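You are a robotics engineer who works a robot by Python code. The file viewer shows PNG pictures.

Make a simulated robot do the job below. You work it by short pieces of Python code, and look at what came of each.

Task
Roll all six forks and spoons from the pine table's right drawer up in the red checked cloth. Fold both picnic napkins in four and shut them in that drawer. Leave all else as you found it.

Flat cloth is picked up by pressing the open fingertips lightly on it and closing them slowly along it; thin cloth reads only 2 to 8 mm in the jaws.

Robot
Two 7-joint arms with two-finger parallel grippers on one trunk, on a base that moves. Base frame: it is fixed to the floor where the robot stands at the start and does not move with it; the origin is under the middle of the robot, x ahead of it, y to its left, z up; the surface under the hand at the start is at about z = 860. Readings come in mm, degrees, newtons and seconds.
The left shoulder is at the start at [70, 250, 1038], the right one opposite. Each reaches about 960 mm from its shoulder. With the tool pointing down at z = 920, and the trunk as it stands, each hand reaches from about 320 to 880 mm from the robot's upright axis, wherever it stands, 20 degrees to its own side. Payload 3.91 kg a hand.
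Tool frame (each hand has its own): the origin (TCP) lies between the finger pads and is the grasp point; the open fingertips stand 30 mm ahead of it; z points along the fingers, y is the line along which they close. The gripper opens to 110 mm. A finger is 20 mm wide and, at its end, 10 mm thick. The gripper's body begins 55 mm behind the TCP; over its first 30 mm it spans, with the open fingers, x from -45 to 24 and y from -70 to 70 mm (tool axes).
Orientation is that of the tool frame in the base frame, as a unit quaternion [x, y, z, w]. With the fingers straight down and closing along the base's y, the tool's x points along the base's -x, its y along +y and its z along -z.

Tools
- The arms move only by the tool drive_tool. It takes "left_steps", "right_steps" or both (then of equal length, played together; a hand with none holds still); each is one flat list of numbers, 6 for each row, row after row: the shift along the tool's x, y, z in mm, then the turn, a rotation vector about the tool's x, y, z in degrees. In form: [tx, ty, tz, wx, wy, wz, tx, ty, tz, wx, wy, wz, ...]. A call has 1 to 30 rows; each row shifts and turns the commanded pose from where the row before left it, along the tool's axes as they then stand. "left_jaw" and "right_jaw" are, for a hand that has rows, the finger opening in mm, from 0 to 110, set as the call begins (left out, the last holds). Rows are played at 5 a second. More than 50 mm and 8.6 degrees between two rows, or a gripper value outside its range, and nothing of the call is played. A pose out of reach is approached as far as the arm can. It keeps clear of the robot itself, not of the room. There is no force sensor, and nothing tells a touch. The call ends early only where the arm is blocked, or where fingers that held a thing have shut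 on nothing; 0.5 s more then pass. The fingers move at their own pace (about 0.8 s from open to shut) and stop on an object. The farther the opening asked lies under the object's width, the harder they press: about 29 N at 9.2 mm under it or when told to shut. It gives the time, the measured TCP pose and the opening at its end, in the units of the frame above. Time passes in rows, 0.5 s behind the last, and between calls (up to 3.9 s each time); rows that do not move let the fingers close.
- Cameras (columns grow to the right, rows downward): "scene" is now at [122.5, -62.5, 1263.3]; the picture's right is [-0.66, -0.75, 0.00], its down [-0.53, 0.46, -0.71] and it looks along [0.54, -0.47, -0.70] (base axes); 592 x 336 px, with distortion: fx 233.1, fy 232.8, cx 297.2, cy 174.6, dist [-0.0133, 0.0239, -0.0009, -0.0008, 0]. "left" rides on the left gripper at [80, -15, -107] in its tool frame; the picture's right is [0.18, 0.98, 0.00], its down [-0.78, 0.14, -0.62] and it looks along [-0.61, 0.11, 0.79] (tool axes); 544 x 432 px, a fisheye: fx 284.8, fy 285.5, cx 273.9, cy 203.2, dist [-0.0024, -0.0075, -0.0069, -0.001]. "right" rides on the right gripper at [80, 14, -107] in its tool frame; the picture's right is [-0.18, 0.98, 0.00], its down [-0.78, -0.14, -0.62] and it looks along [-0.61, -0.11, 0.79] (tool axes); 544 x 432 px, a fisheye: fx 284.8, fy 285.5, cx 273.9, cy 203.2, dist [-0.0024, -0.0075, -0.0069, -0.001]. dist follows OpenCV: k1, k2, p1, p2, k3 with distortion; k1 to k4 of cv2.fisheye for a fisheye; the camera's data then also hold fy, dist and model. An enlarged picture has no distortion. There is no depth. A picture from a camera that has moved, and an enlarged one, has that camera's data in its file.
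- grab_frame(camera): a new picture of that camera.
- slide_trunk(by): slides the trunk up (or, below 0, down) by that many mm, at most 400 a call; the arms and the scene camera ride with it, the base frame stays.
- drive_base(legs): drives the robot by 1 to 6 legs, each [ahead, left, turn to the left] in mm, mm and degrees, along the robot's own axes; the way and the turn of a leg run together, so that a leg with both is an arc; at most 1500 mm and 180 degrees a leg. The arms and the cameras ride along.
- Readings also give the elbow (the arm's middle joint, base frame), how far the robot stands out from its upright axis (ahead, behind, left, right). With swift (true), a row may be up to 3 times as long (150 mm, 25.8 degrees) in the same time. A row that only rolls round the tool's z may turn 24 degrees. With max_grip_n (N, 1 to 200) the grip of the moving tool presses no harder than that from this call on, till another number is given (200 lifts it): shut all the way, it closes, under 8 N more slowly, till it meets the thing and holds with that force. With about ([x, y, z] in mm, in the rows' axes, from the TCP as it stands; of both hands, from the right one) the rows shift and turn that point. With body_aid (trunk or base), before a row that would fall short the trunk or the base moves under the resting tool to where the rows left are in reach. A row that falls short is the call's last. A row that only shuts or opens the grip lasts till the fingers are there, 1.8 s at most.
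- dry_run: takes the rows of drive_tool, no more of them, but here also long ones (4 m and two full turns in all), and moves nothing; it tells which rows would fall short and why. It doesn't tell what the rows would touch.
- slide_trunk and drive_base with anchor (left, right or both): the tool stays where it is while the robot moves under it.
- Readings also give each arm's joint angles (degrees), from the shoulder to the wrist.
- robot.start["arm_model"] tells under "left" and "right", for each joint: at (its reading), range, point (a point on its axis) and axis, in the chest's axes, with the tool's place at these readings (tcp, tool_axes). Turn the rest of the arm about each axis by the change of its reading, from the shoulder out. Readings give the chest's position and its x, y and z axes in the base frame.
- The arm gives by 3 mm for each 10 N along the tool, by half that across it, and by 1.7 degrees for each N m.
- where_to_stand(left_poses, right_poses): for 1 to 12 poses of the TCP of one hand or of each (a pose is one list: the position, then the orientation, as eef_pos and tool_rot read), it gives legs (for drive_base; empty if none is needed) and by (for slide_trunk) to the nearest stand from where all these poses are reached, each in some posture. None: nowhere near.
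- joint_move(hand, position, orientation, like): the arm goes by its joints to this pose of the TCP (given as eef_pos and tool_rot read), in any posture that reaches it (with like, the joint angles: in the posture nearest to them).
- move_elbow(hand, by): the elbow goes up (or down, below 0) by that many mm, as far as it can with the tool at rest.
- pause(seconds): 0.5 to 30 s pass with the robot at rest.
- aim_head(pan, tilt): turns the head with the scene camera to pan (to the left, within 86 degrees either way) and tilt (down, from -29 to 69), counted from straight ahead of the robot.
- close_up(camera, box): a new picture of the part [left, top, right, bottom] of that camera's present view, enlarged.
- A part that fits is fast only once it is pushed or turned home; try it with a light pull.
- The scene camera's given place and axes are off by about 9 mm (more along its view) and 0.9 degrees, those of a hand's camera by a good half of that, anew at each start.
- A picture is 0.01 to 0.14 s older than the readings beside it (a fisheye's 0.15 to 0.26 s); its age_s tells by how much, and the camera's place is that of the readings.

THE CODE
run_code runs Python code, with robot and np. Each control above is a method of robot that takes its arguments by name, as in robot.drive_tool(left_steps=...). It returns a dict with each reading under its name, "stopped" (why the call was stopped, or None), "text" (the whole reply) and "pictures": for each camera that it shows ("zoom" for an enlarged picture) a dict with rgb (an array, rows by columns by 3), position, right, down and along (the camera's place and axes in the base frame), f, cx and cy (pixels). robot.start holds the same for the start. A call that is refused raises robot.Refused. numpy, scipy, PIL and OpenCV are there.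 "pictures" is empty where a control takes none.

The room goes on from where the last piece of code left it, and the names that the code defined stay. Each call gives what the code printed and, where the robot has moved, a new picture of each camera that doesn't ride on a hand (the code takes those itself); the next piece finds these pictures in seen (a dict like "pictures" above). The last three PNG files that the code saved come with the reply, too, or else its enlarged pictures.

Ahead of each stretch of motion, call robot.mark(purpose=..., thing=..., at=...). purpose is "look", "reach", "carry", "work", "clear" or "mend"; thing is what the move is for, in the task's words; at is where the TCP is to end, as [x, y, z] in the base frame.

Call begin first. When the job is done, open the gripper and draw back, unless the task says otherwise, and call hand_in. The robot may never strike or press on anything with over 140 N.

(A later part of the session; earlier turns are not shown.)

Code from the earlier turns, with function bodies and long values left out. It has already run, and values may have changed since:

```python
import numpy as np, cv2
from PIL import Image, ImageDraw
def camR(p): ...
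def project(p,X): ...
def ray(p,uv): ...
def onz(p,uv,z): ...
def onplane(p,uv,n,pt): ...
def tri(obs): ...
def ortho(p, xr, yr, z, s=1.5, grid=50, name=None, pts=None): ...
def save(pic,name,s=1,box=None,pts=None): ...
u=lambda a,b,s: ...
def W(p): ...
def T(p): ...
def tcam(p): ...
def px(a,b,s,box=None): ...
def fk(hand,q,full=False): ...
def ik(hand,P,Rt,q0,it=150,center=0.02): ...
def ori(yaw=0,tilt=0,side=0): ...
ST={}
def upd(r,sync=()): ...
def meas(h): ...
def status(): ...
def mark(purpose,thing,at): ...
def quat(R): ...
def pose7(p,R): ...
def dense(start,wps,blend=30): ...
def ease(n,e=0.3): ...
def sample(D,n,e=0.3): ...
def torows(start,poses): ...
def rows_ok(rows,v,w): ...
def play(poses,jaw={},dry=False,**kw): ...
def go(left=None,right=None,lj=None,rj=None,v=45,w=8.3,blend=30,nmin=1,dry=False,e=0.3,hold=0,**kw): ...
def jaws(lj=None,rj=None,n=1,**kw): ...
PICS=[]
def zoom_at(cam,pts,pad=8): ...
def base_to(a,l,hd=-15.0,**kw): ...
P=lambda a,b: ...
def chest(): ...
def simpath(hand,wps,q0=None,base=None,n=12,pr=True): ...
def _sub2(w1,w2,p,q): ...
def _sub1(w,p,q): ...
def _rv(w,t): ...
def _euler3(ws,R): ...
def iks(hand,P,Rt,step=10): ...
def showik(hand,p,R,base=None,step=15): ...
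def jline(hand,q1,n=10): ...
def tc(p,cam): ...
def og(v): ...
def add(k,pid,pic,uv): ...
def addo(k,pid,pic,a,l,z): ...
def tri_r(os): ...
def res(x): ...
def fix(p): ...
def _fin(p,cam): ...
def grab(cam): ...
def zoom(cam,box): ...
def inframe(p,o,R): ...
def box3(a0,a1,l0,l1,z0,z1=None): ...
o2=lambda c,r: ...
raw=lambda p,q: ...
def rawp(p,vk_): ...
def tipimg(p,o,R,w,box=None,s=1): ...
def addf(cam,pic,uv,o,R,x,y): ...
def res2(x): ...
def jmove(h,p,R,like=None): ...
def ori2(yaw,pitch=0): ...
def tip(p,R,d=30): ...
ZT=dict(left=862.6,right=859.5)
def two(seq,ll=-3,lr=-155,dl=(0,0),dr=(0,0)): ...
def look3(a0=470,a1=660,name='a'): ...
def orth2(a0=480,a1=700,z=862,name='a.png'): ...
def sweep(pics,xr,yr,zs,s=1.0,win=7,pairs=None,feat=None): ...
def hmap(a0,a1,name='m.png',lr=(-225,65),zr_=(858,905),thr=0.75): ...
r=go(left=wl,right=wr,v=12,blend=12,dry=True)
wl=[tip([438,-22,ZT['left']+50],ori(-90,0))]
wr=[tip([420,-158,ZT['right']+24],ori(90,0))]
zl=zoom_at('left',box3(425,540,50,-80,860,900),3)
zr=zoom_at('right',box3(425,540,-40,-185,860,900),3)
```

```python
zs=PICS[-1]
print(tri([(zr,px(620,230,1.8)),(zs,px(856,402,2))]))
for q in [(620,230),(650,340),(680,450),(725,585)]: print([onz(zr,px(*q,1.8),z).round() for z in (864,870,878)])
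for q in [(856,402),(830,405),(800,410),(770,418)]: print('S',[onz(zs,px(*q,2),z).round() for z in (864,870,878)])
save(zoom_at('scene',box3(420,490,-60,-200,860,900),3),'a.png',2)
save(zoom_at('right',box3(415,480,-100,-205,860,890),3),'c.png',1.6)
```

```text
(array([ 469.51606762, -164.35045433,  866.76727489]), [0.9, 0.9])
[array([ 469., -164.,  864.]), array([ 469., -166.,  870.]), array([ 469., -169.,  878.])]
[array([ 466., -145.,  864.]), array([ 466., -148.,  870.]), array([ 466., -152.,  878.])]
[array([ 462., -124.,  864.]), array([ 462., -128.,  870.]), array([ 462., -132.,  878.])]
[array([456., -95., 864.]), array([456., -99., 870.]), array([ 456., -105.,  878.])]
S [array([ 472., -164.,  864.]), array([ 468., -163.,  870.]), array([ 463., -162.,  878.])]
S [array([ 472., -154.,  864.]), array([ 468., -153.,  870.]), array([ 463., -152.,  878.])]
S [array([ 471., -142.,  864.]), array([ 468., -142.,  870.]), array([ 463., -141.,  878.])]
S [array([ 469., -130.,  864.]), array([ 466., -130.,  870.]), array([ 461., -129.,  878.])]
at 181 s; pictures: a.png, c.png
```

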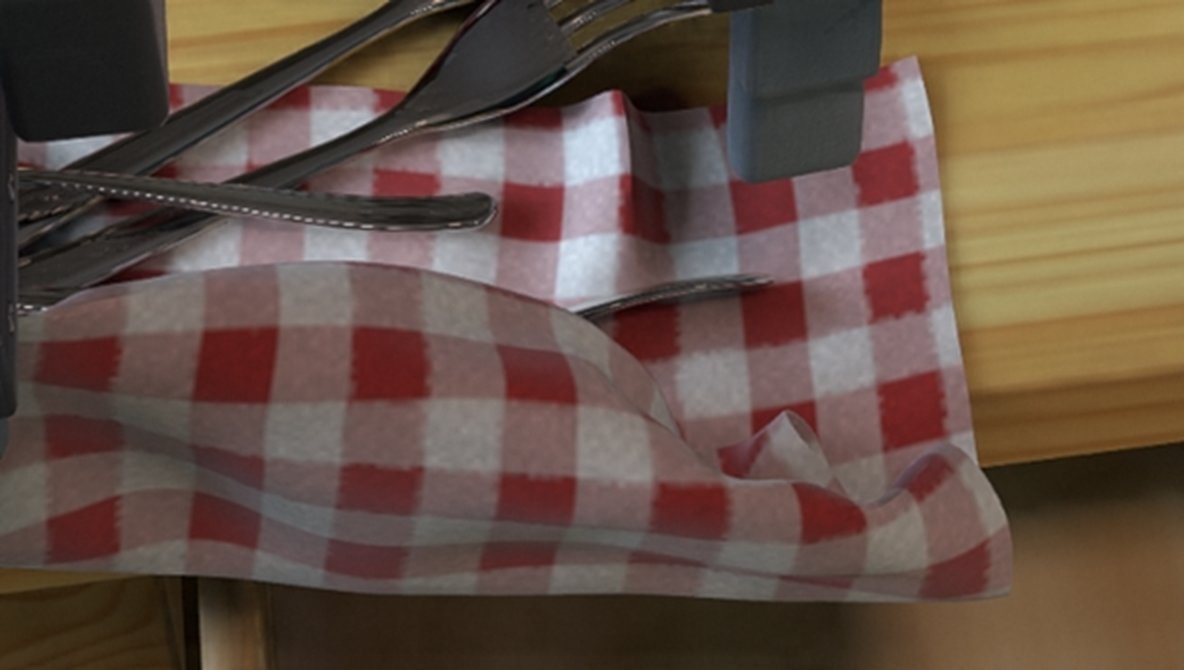

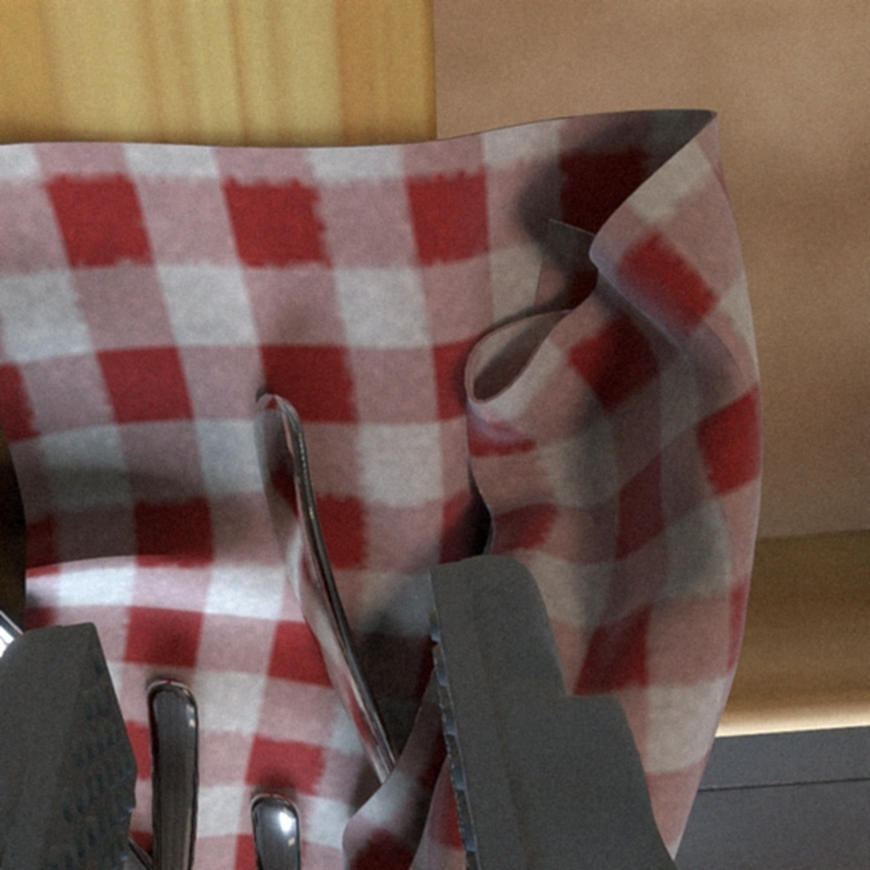

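```python
Rg=ori2(100,0)
go(right=[tip([467,-147,ZT['right']+30],Rg),tip([466.5,-147,ZT['right']+4],Rg)],rj=20,v=16,blend=6)
jaws(rj=0,max_grip_n=200); status()
save(zoom_at('right',box3(425,500,-100,-190,860,890),3),'c.png',1.4)
if ST['right_width']>1.0:
    go(right=[tip([472,-148,ZT['right']+22],Rg),tip([492,-155,ZT['right']+38],ori2(94,0))],v=8,blend=6); status()
    zl=zoom_at('left',box3(425,540,50,-80,860,910),3); save(zl,'b.png',1.6)
    save(zoom_at('scene',box3(410,560,70,-210,860,930),5),'a.png',2)
```

```text
left T [438.  -20.7 942.7] z [ 0. -0. -1.] y [ 1. -0.  0.] w 2.1 err [-0.   1.3  0.1] 0.2 q [ 102.   27. -108.  121.   93.  -74.    2.] elb [ 423.  336. 1237.]
right T [ 466.4 -146.3  893.3] z [ 0. -0. -1.] y [-0.99 -0.17 -0.  ] w 1.9 err [-0.1  0.7 -0.2] 0.3 q [  98.   26. -112.  116.   88.  -70.  -12.] elb [ 428. -492. 1211.]
base T [ -3.  -79.4] -15.4 chest z 1166.2 clock 183.1 stopped None out [530.0, 290.0, 490.0, 490.0]
left T [438.1 -20.9 942.7] z [ 0. -0. -1.] y [ 1. -0.  0.] w 2.1 err [0.1 1.1 0.1] 0.3 q [ 102.   27. -108.  121.   93.  -74.    2.] elb [ 423.  336. 1237.]
right T [ 492.2 -155.3  927.9] z [-0.01 -0.   -1.  ] y [-1.   -0.07  0.01] w 1.9 err [ 0.2 -0.3  0.4] 0.4 q [ 101.   28. -110.  113.   94.  -73.  -12.] elb [ 420. -502. 1230.]
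base T [ -3.  -79.4] -15.4 chest z 1167.2 clock 185.6 stopped None out [560.0, 290.0, 490.0, 500.0]
at 186 s; pictures: scene, c.png, b.png, a.png
```

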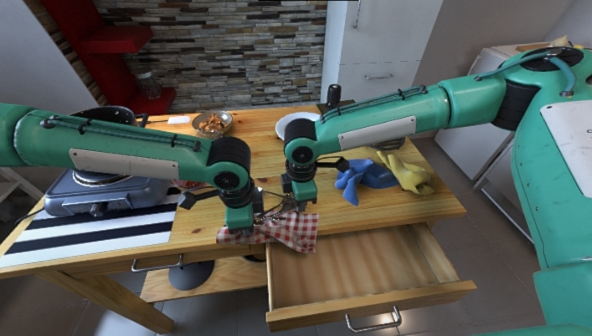

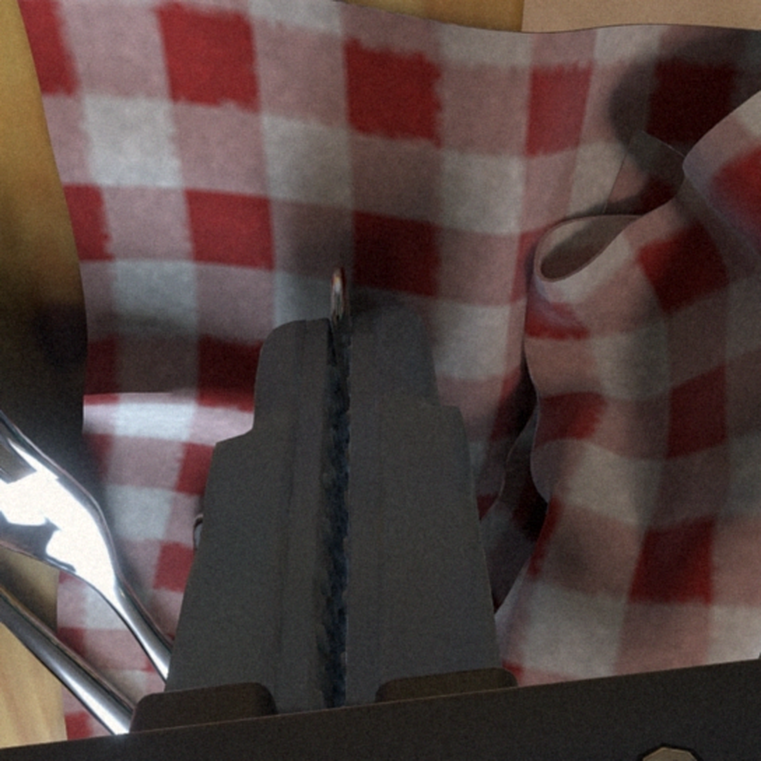

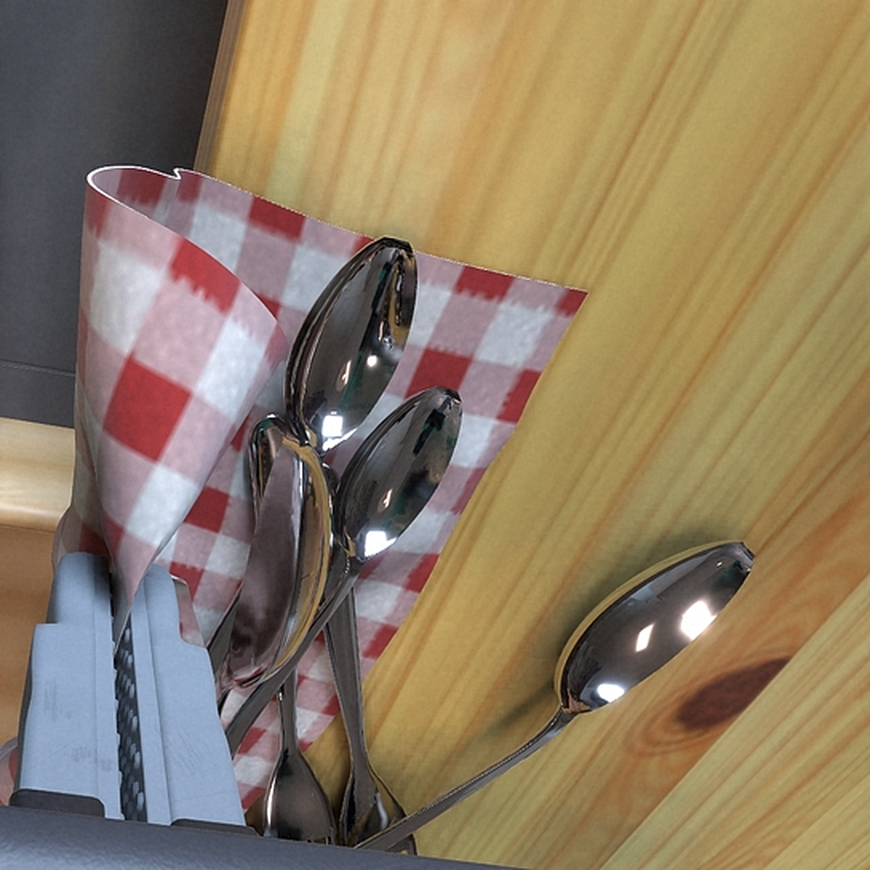

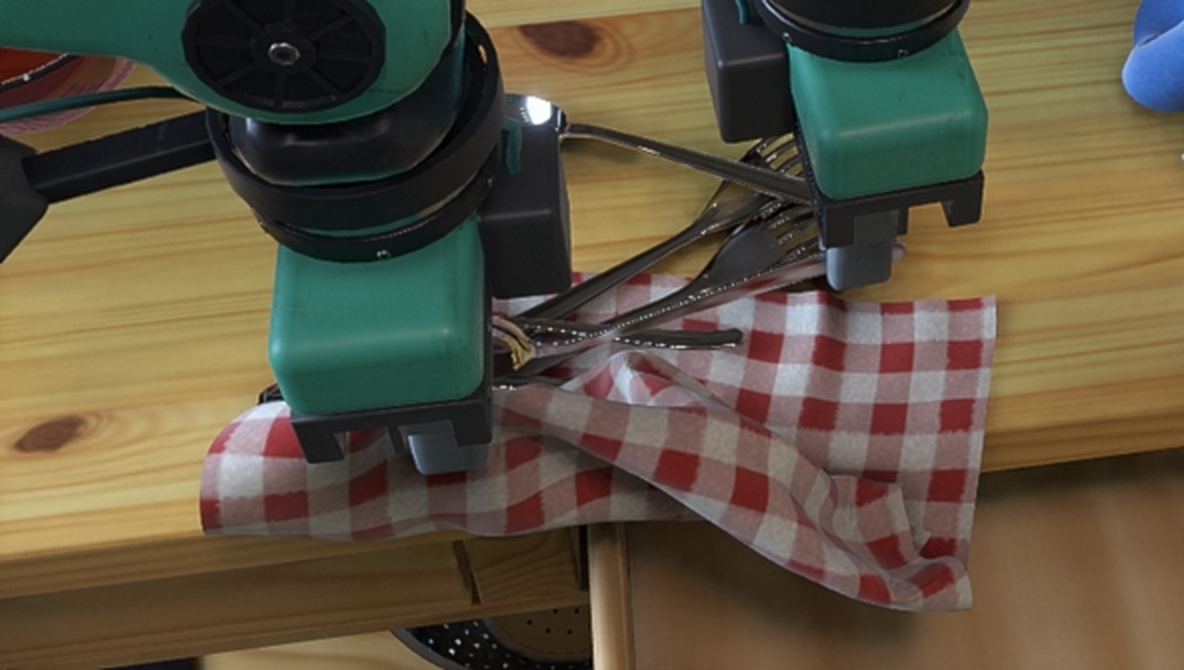

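```python
mark('mend',"the large spoon",[490,-250,893])
Rp=ori(0,0,28)
wr=[tip([515,-170,ZT['right']+62],ori2(80,0)),tip([495,-235,ZT['right']+55],ori(5,0,20)),tip([490,-238,ZT['right']+9],Rp)]
r=go(right=wr,dry=True,blend=15)
if 'every row' in r['text']:
    go(right=wr,v=25,blend=15); status()
    save(zoom_at('scene',box3(440,680,-150,-330,860,900),5),'a.png',1.6)
    jaws(rj=24)
    wr=[tip([490,-245,ZT['right']+40],ori(0,0,20)),tip([480,-215,ZT['right']+95],ori(60,0,0))]
    wl=[tip([400,-22,ZT['left']+35],ori(-90,0)),tip([372,-22,ZT['left']-5],ori(-90,0))]
    go(left=wl,right=wr,v=25,blend=15); status()
    save(zoom_at('scene',box3(370,680,70,-290,830,900),5),'b.png',2)
    save(zoom_at('right',box3(380,540,0,-210,850,890),3),'c.png',1.7)
```

```text
DRY every row is in reach
left T [438.1 -21.4 942.7] z [ 0. -0. -1.] y [ 1. -0.  0.] w 2.1 err [0.1 0.6 0.1] 0.2 q [ 102.   27. -108.  121.   93.  -74.    2.] elb [ 423.  336. 1237.]
right T [ 488.7 -252.   894.6] z [-0.    0.47 -0.88] y [0.   0.88 0.47] w 1.9 err [-1.3  0.1 -0.4] 0.2 q [  93.   55. -111.  118.   99.  -49.   55.] elb [ 309. -647. 1174.]
base T [ -3.  -79.4] -15.4 chest z 1166.9 clock 190.6 stopped None out [550.0, 290.0, 490.0, 650.0]
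left T [372.2 -21.5 886.9] z [ 0. -0. -1.] y [ 1. -0.  0.] w 2.1 err [ 0.2  0.5 -0.7] 0.2 q [  97.   25. -113.  129.   82.  -70.   14.] elb [ 435.  321. 1207.]
right T [ 479.  -214.3  984.3] z [-0.  0. -1.] y [-0.86  0.5   0.  ] w 23.8 err [-1.   0.7 -0.2] 0.3 q [ 108.   38. -109.  119.   98.  -76.   18.] elb [ 377. -561. 1261.]
base T [ -3.  -79.4] -15.4 chest z 1167.8 clock 193.8 stopped None out [550.0, 290.0, 480.0, 560.0]
at 194 s; pictures: scene, a.png, b.png, c.png
```

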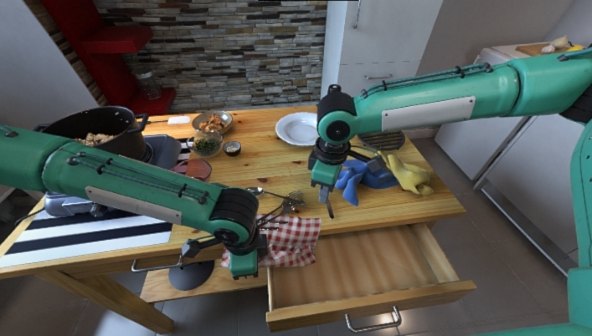

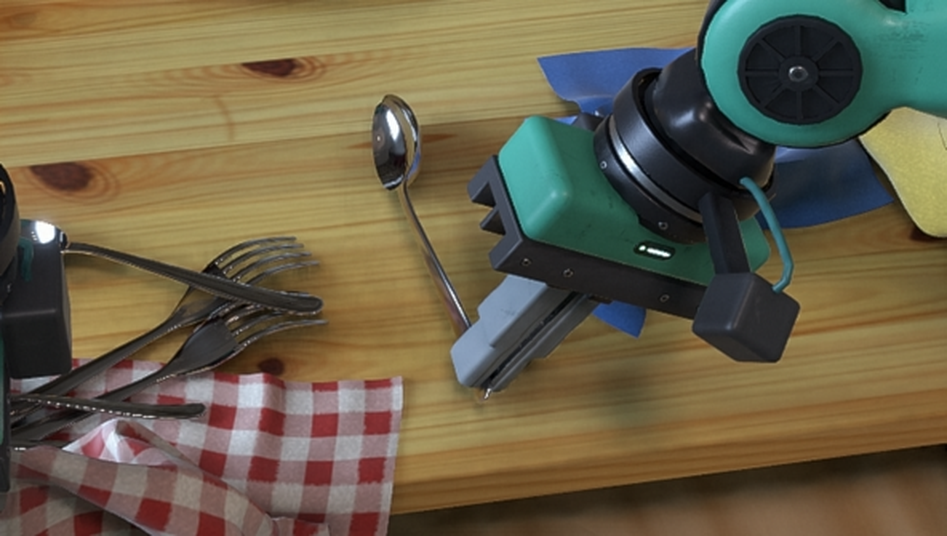

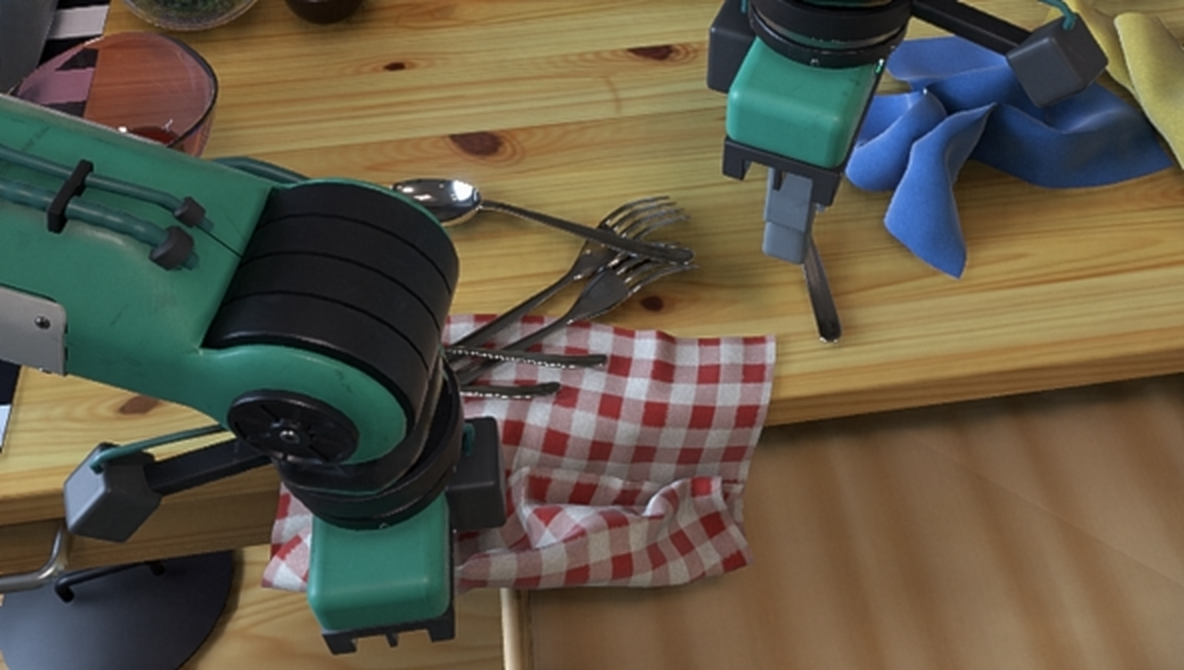

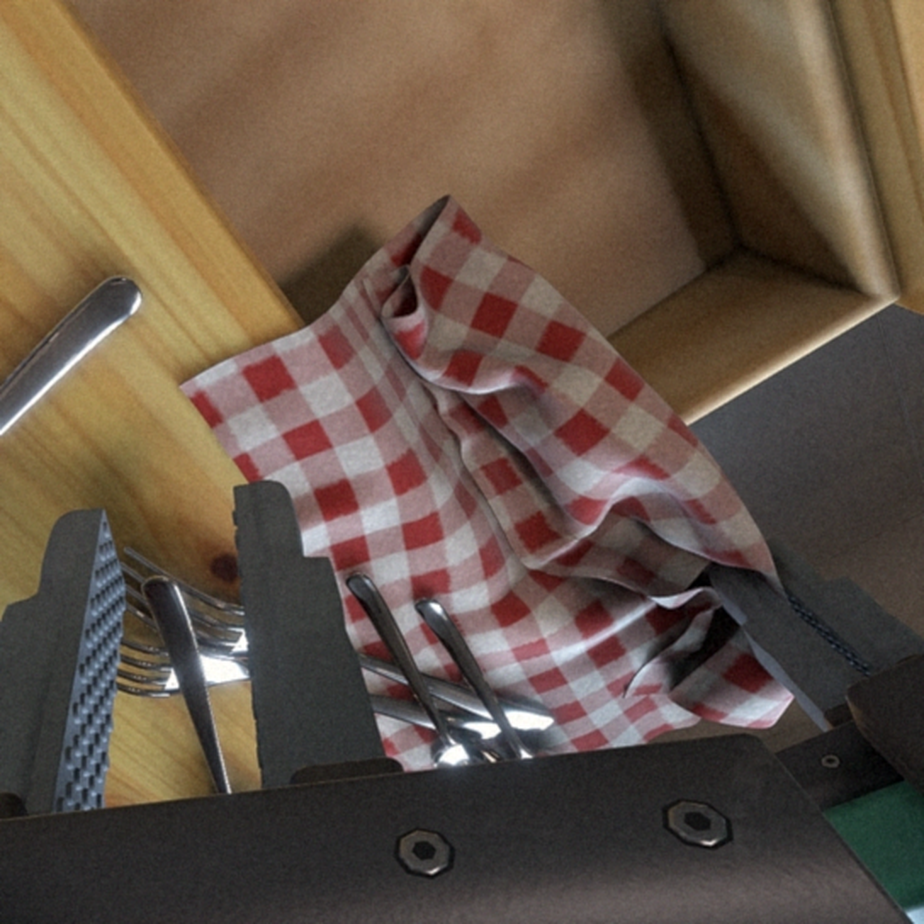

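```python
jaws(lj=50)
go(left=[tip([368,-15,ZT['left']+40],ori(-90,0)),tip([400,20,ZT['left']+100],ori(-90,0))],v=30,blend=15); status()
save(zoom_at('scene',box3(400,560,70,-220,720,870),5),'a.png',2)
save(zoom_at('left',box3(400,500,60,-200,740,870),3),'b.png',1.7)
```

```text
left T [400.1  21.8 992.7] z [-0.   -0.01 -1.  ] y [ 1. -0. -0.] w 49.8 err [0.1 1.8 0.1] 0.4 q [ 108.   35. -106.  130.   98.  -76.    2.] elb [ 390.  384. 1266.]
right T [ 479.  -214.2  984.1] z [-0.  0. -1.] y [-0.86  0.51  0.  ] w 23.8 err [-1.   0.8 -0.4] 0.4 q [ 108.   38. -109.  119.   98.  -76.   18.] elb [ 378. -562. 1261.]
base T [ -3.  -79.4] -15.4 chest z 1167.1 clock 196.8 stopped None out [550.0, 290.0, 540.0, 560.0]
at 197 s; pictures: scene, a.png, b.png
```

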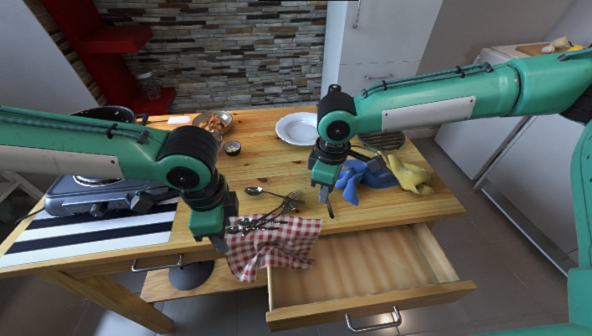

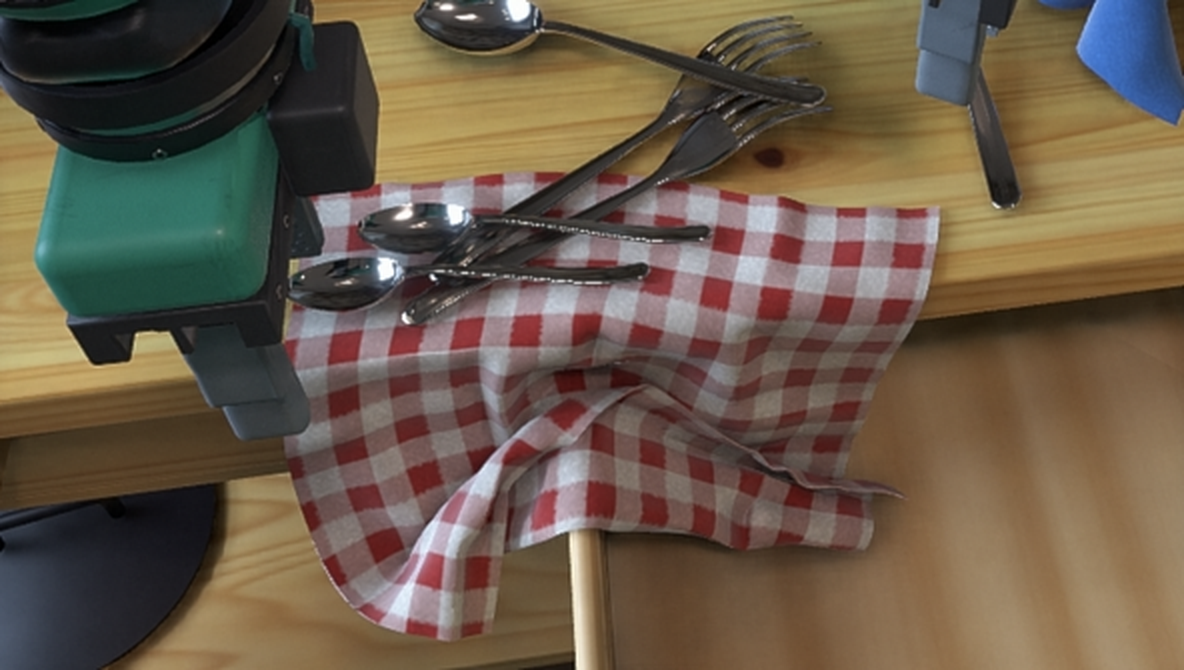

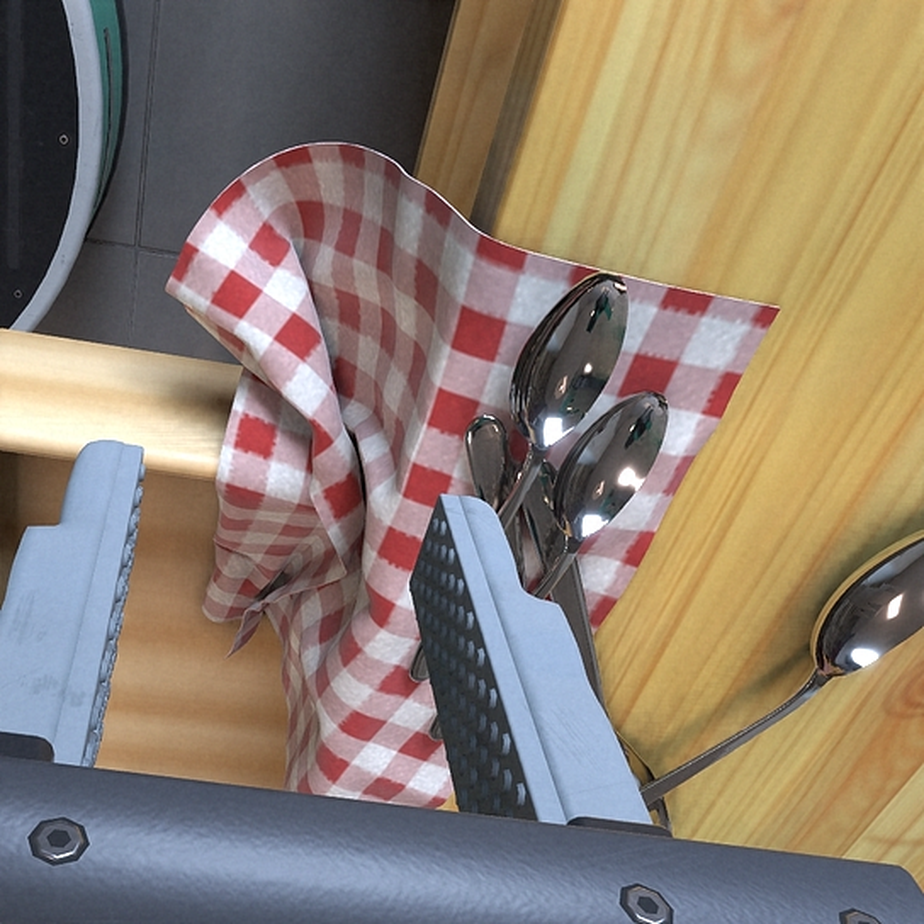

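```python
zs=zoom_at('scene',box3(380,440,-60,-210,770,830),2); save(zs,'a.png',2)
zr=zoom_at('right',box3(370,445,-60,-200,770,840),3); save(zr,'b.png',1.8)
```

```text
at 197 s; pictures: a.png, b.png
```

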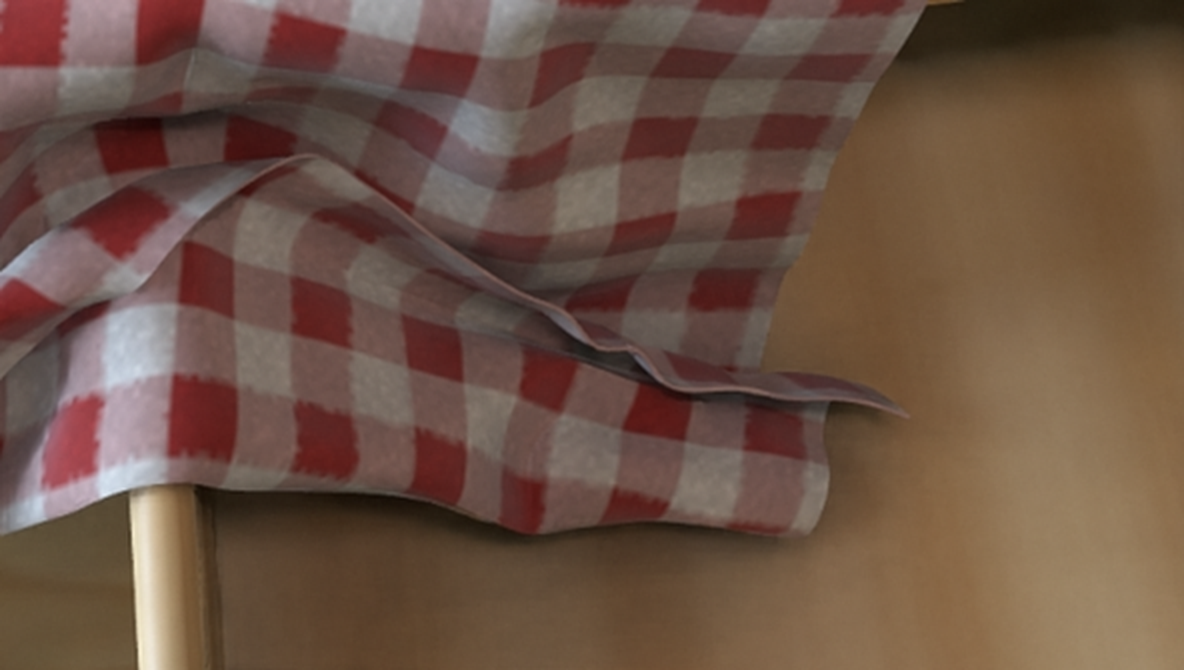

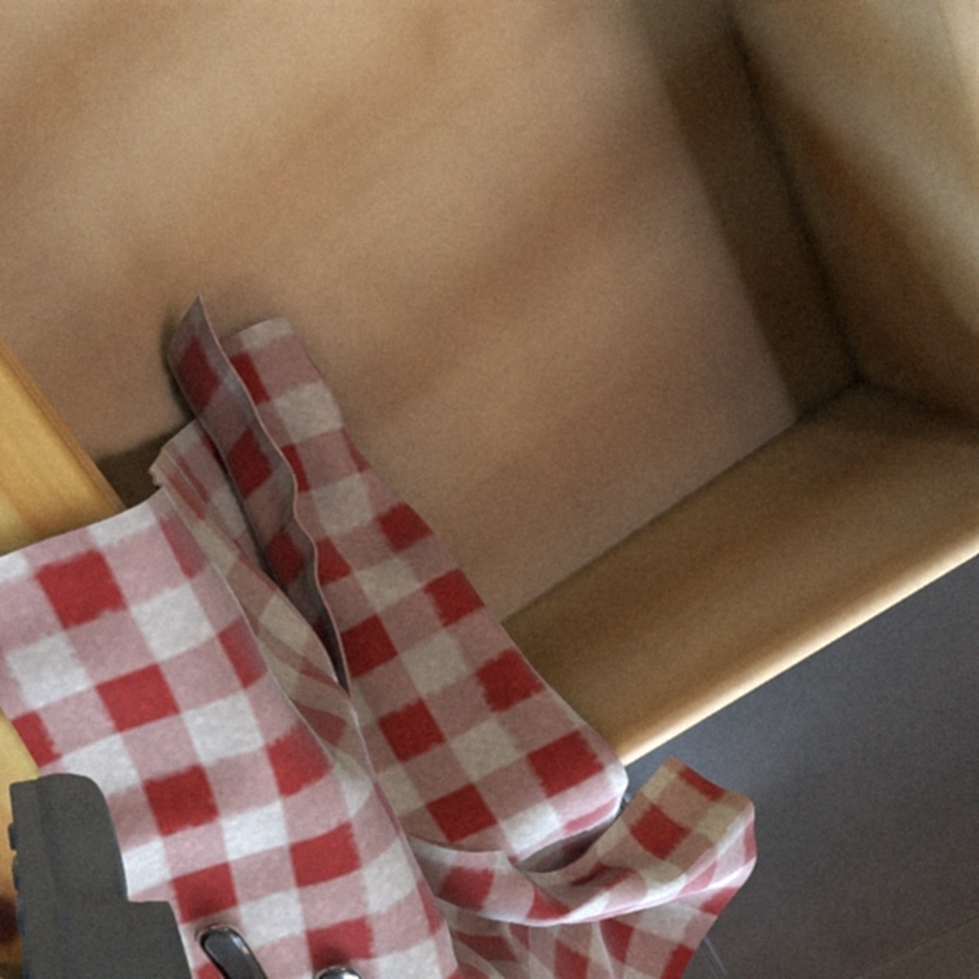

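```python
mark('mend',"the red checked cloth",[485,-180,888])
go(left=[tip([480,38,ZT['left']+85],ori(-90,0)),tip([520,38,ZT['left']+50],ori(-90,0))],right=[tip([482,-180,ZT['right']+50],ori(90,0))],lj=0,rj=0,v=30,blend=15); status()
zl=zoom_at('left',box3(455,560,62,-40,860),3); zr=zoom_at('right',box3(440,560,-110,-215,860),3)
Image.fromarray(np.hstack([ortho(zl,(430,600),(-80,80),861,4,grid=20),ortho(zr,(430,600),(-250,-90),861,4,grid=20)])).save('a.png')
ortho(zoom_at('scene',box3(440,680,70,-280,860),5),(430,690),(-290,90),862,3,name='b.png',grid=20)
```

```text
left T [520.5  38.7 942.7] z [-0. -0. -1.] y [ 1.  0. -0.] w 13.0 err [0.5 0.7 0.1] 0.2 q [ 102.   34. -109.  111.   95.  -75.  -16.] elb [ 402.  379. 1229.]
right T [ 480.9 -179.6  939.4] z [-0. -0. -1.] y [-1.  0.  0.] w 0.0 err [-1.1  0.4 -0.1] 0.3 q [ 102.   32. -110.  116.   94.  -74.   -8.] elb [ 407. -528. 1235.]
base T [ -3.  -79.4] -15.4 chest z 1166.9 clock 199.4 stopped None out [580.0, 290.0, 540.0, 520.0]
at 200 s; pictures: scene, a.png, b.png
```

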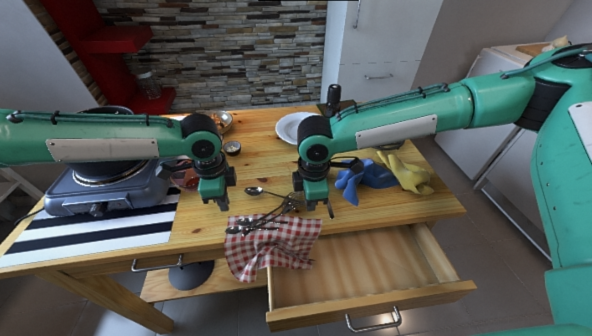

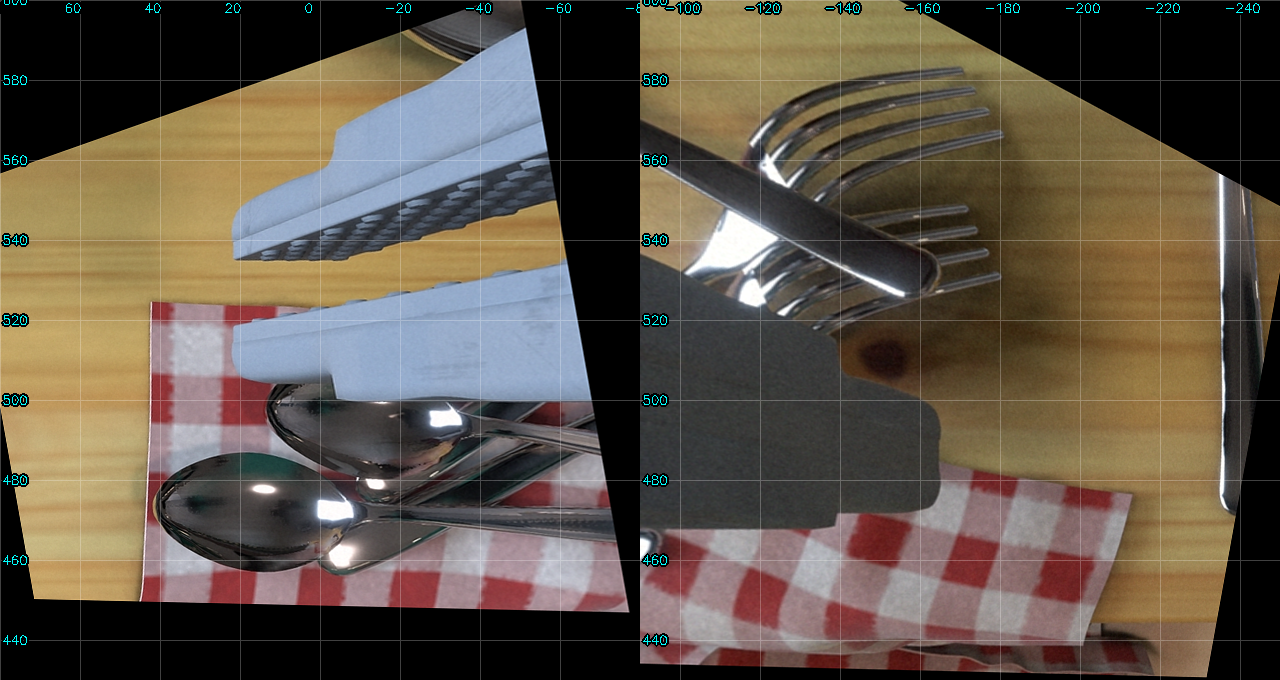

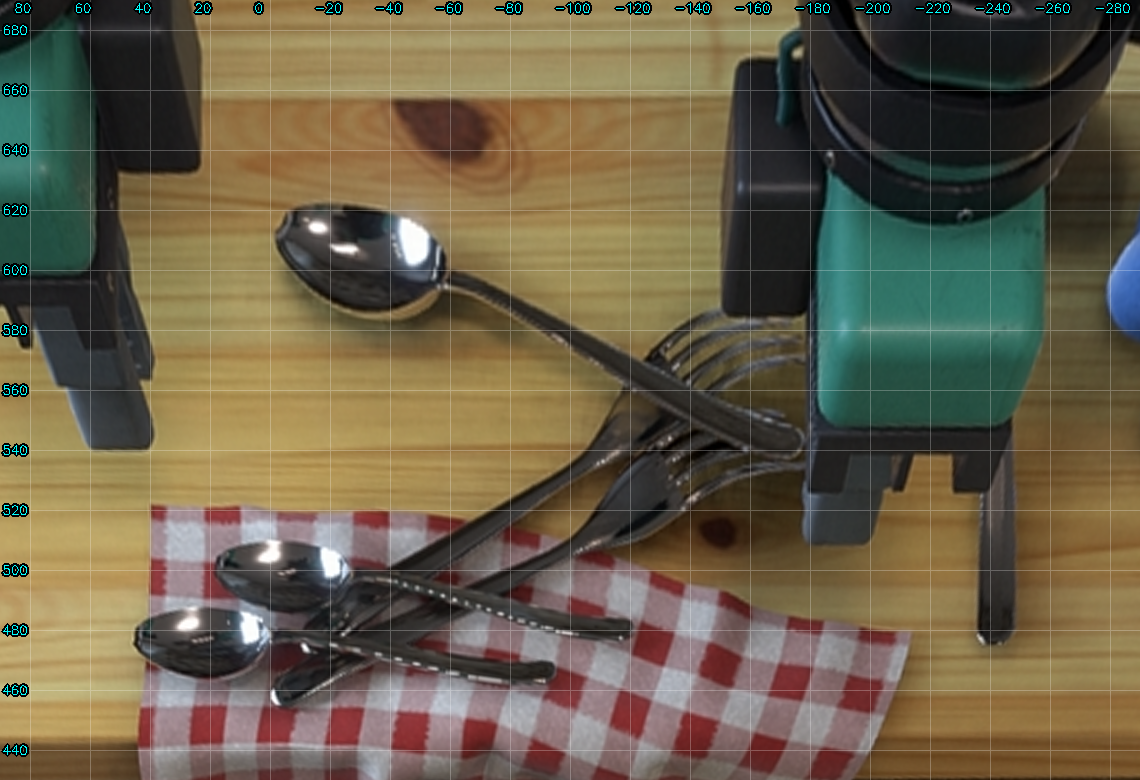

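```python
wl=[tip([511,31,ZT['left']+15],ori(-90,0)),tip([511,31,ZT['left']-2.5],ori(-90,0))]
wr=[tip([467,-194,ZT['right']+15],ori(90,0)),tip([467,-194,ZT['right']-2.5],ori(90,0))]
go(left=wl,right=wr,v=15,blend=6); status()
go(left=[tip([561,33,ZT['left']-2.5],ori(-90,0))],right=[tip([542,-197,ZT['right']-2.5],ori(90,0))],v=10); status()
save(zoom_at('scene',box3(420,680,70,-270,840,880),5),'a.png',2)
```

```text
left T [511.6  32.  893. ] z [ 0. -0. -1.] y [1. 0. 0.] w 0.0 err [0.6 1.  2.9] 0.3 q [  97.   33. -112.  111.   89.  -71.  -13.] elb [ 411.  369. 1205.]
right T [ 465.6 -193.8  889.2] z [ 0.  0. -1.] y [-1.  0.  0.] w 0.0 err [-1.4  0.2  2.2] 0.1 q [  98.   34. -114.  118.   87.  -70.   -6.] elb [ 406. -536. 1210.]
base T [ -3.  -79.4] -15.4 chest z 1167.9 clock 201.1 stopped None out [570.0, 290.0, 530.0, 540.0]
left T [559.8  33.6 893.3] z [-0. -0. -1.] y [ 1.  0. -0.] w 0.0 err [-1.2  0.6  3.2] 0.2 q [  96.   31. -110.  102.   92.  -72.  -20.] elb [ 418.  358. 1199.]
right T [ 539.8 -196.6  889.1] z [-0.01 -0.   -1.  ] y [-1.    0.    0.01] w 0.0 err [-2.2  0.4  2.1] 0.4 q [  97.   31. -112.  105.   91.  -70.  -17.] elb [ 413. -523. 1205.]
base T [ -3.  -79.4] -15.4 chest z 1168.4 clock 203.4 stopped None out [620.0, 290.0, 520.0, 520.0]
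at 204 s; pictures: scene, a.png
```

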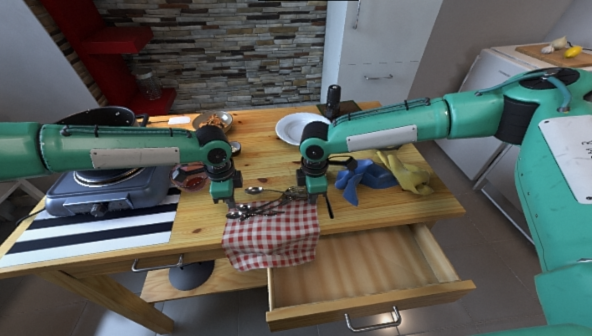

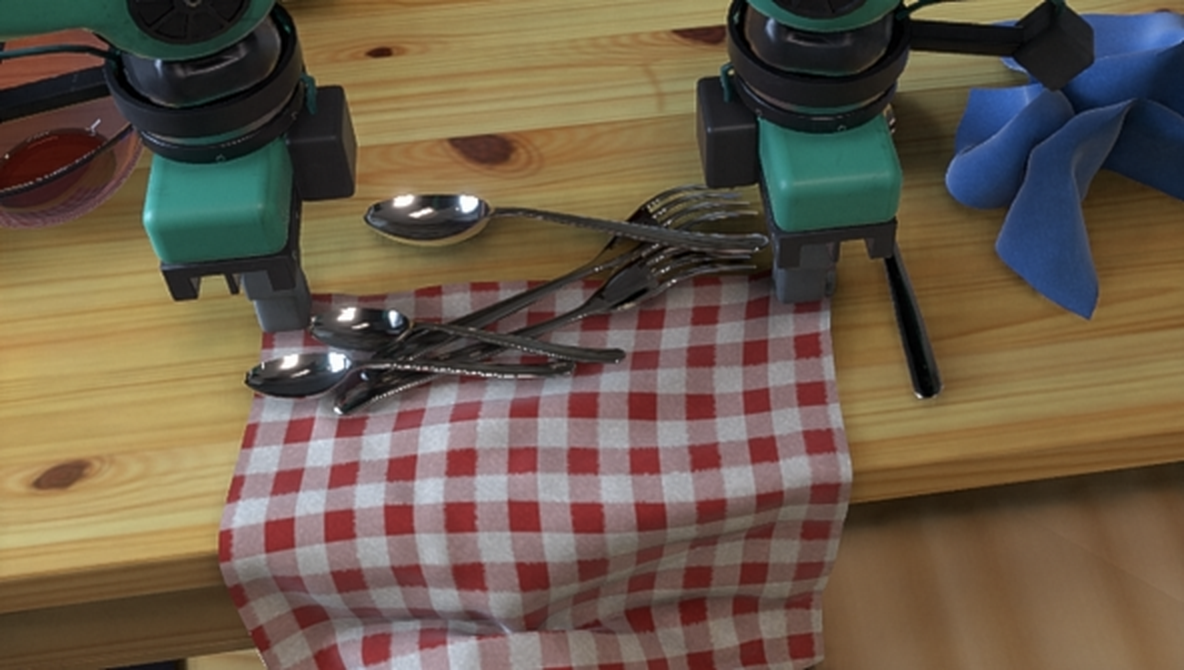

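```python
go(left=[tip([685,37,ZT['left']-2.2],ori(-90,0))],right=[tip([676,-197,ZT['right']-2.6],ori(90,0))],v=12); status()
save(zoom_at('scene',box3(410,770,70,-270,840,880),5),'a.png',2)
```

```text
left T [684.7  37.3 893.9] z [ 0.   -0.01 -1.  ] y [1. 0. 0.] w 0.0 err [-0.3  0.3  3.5] 0.3 q [  93.   22. -108.   75.   98.  -74.  -39.] elb [ 442.  305. 1183.]
right T [ 673.6 -196.5  888.4] z [-0. -0. -1.] y [-1.  0.  0.] w 0.0 err [-2.4  0.5  1.5] 0.2 q [  94.   23. -109.   77.   98.  -73.  -37.] elb [ 441. -467. 1185.]
base T [ -3.  -79.4] -15.4 chest z 1168.3 clock 207.9 stopped None out [740.0, 290.0, 470.0, 470.0]
at 208 s; pictures: scene, a.png
```

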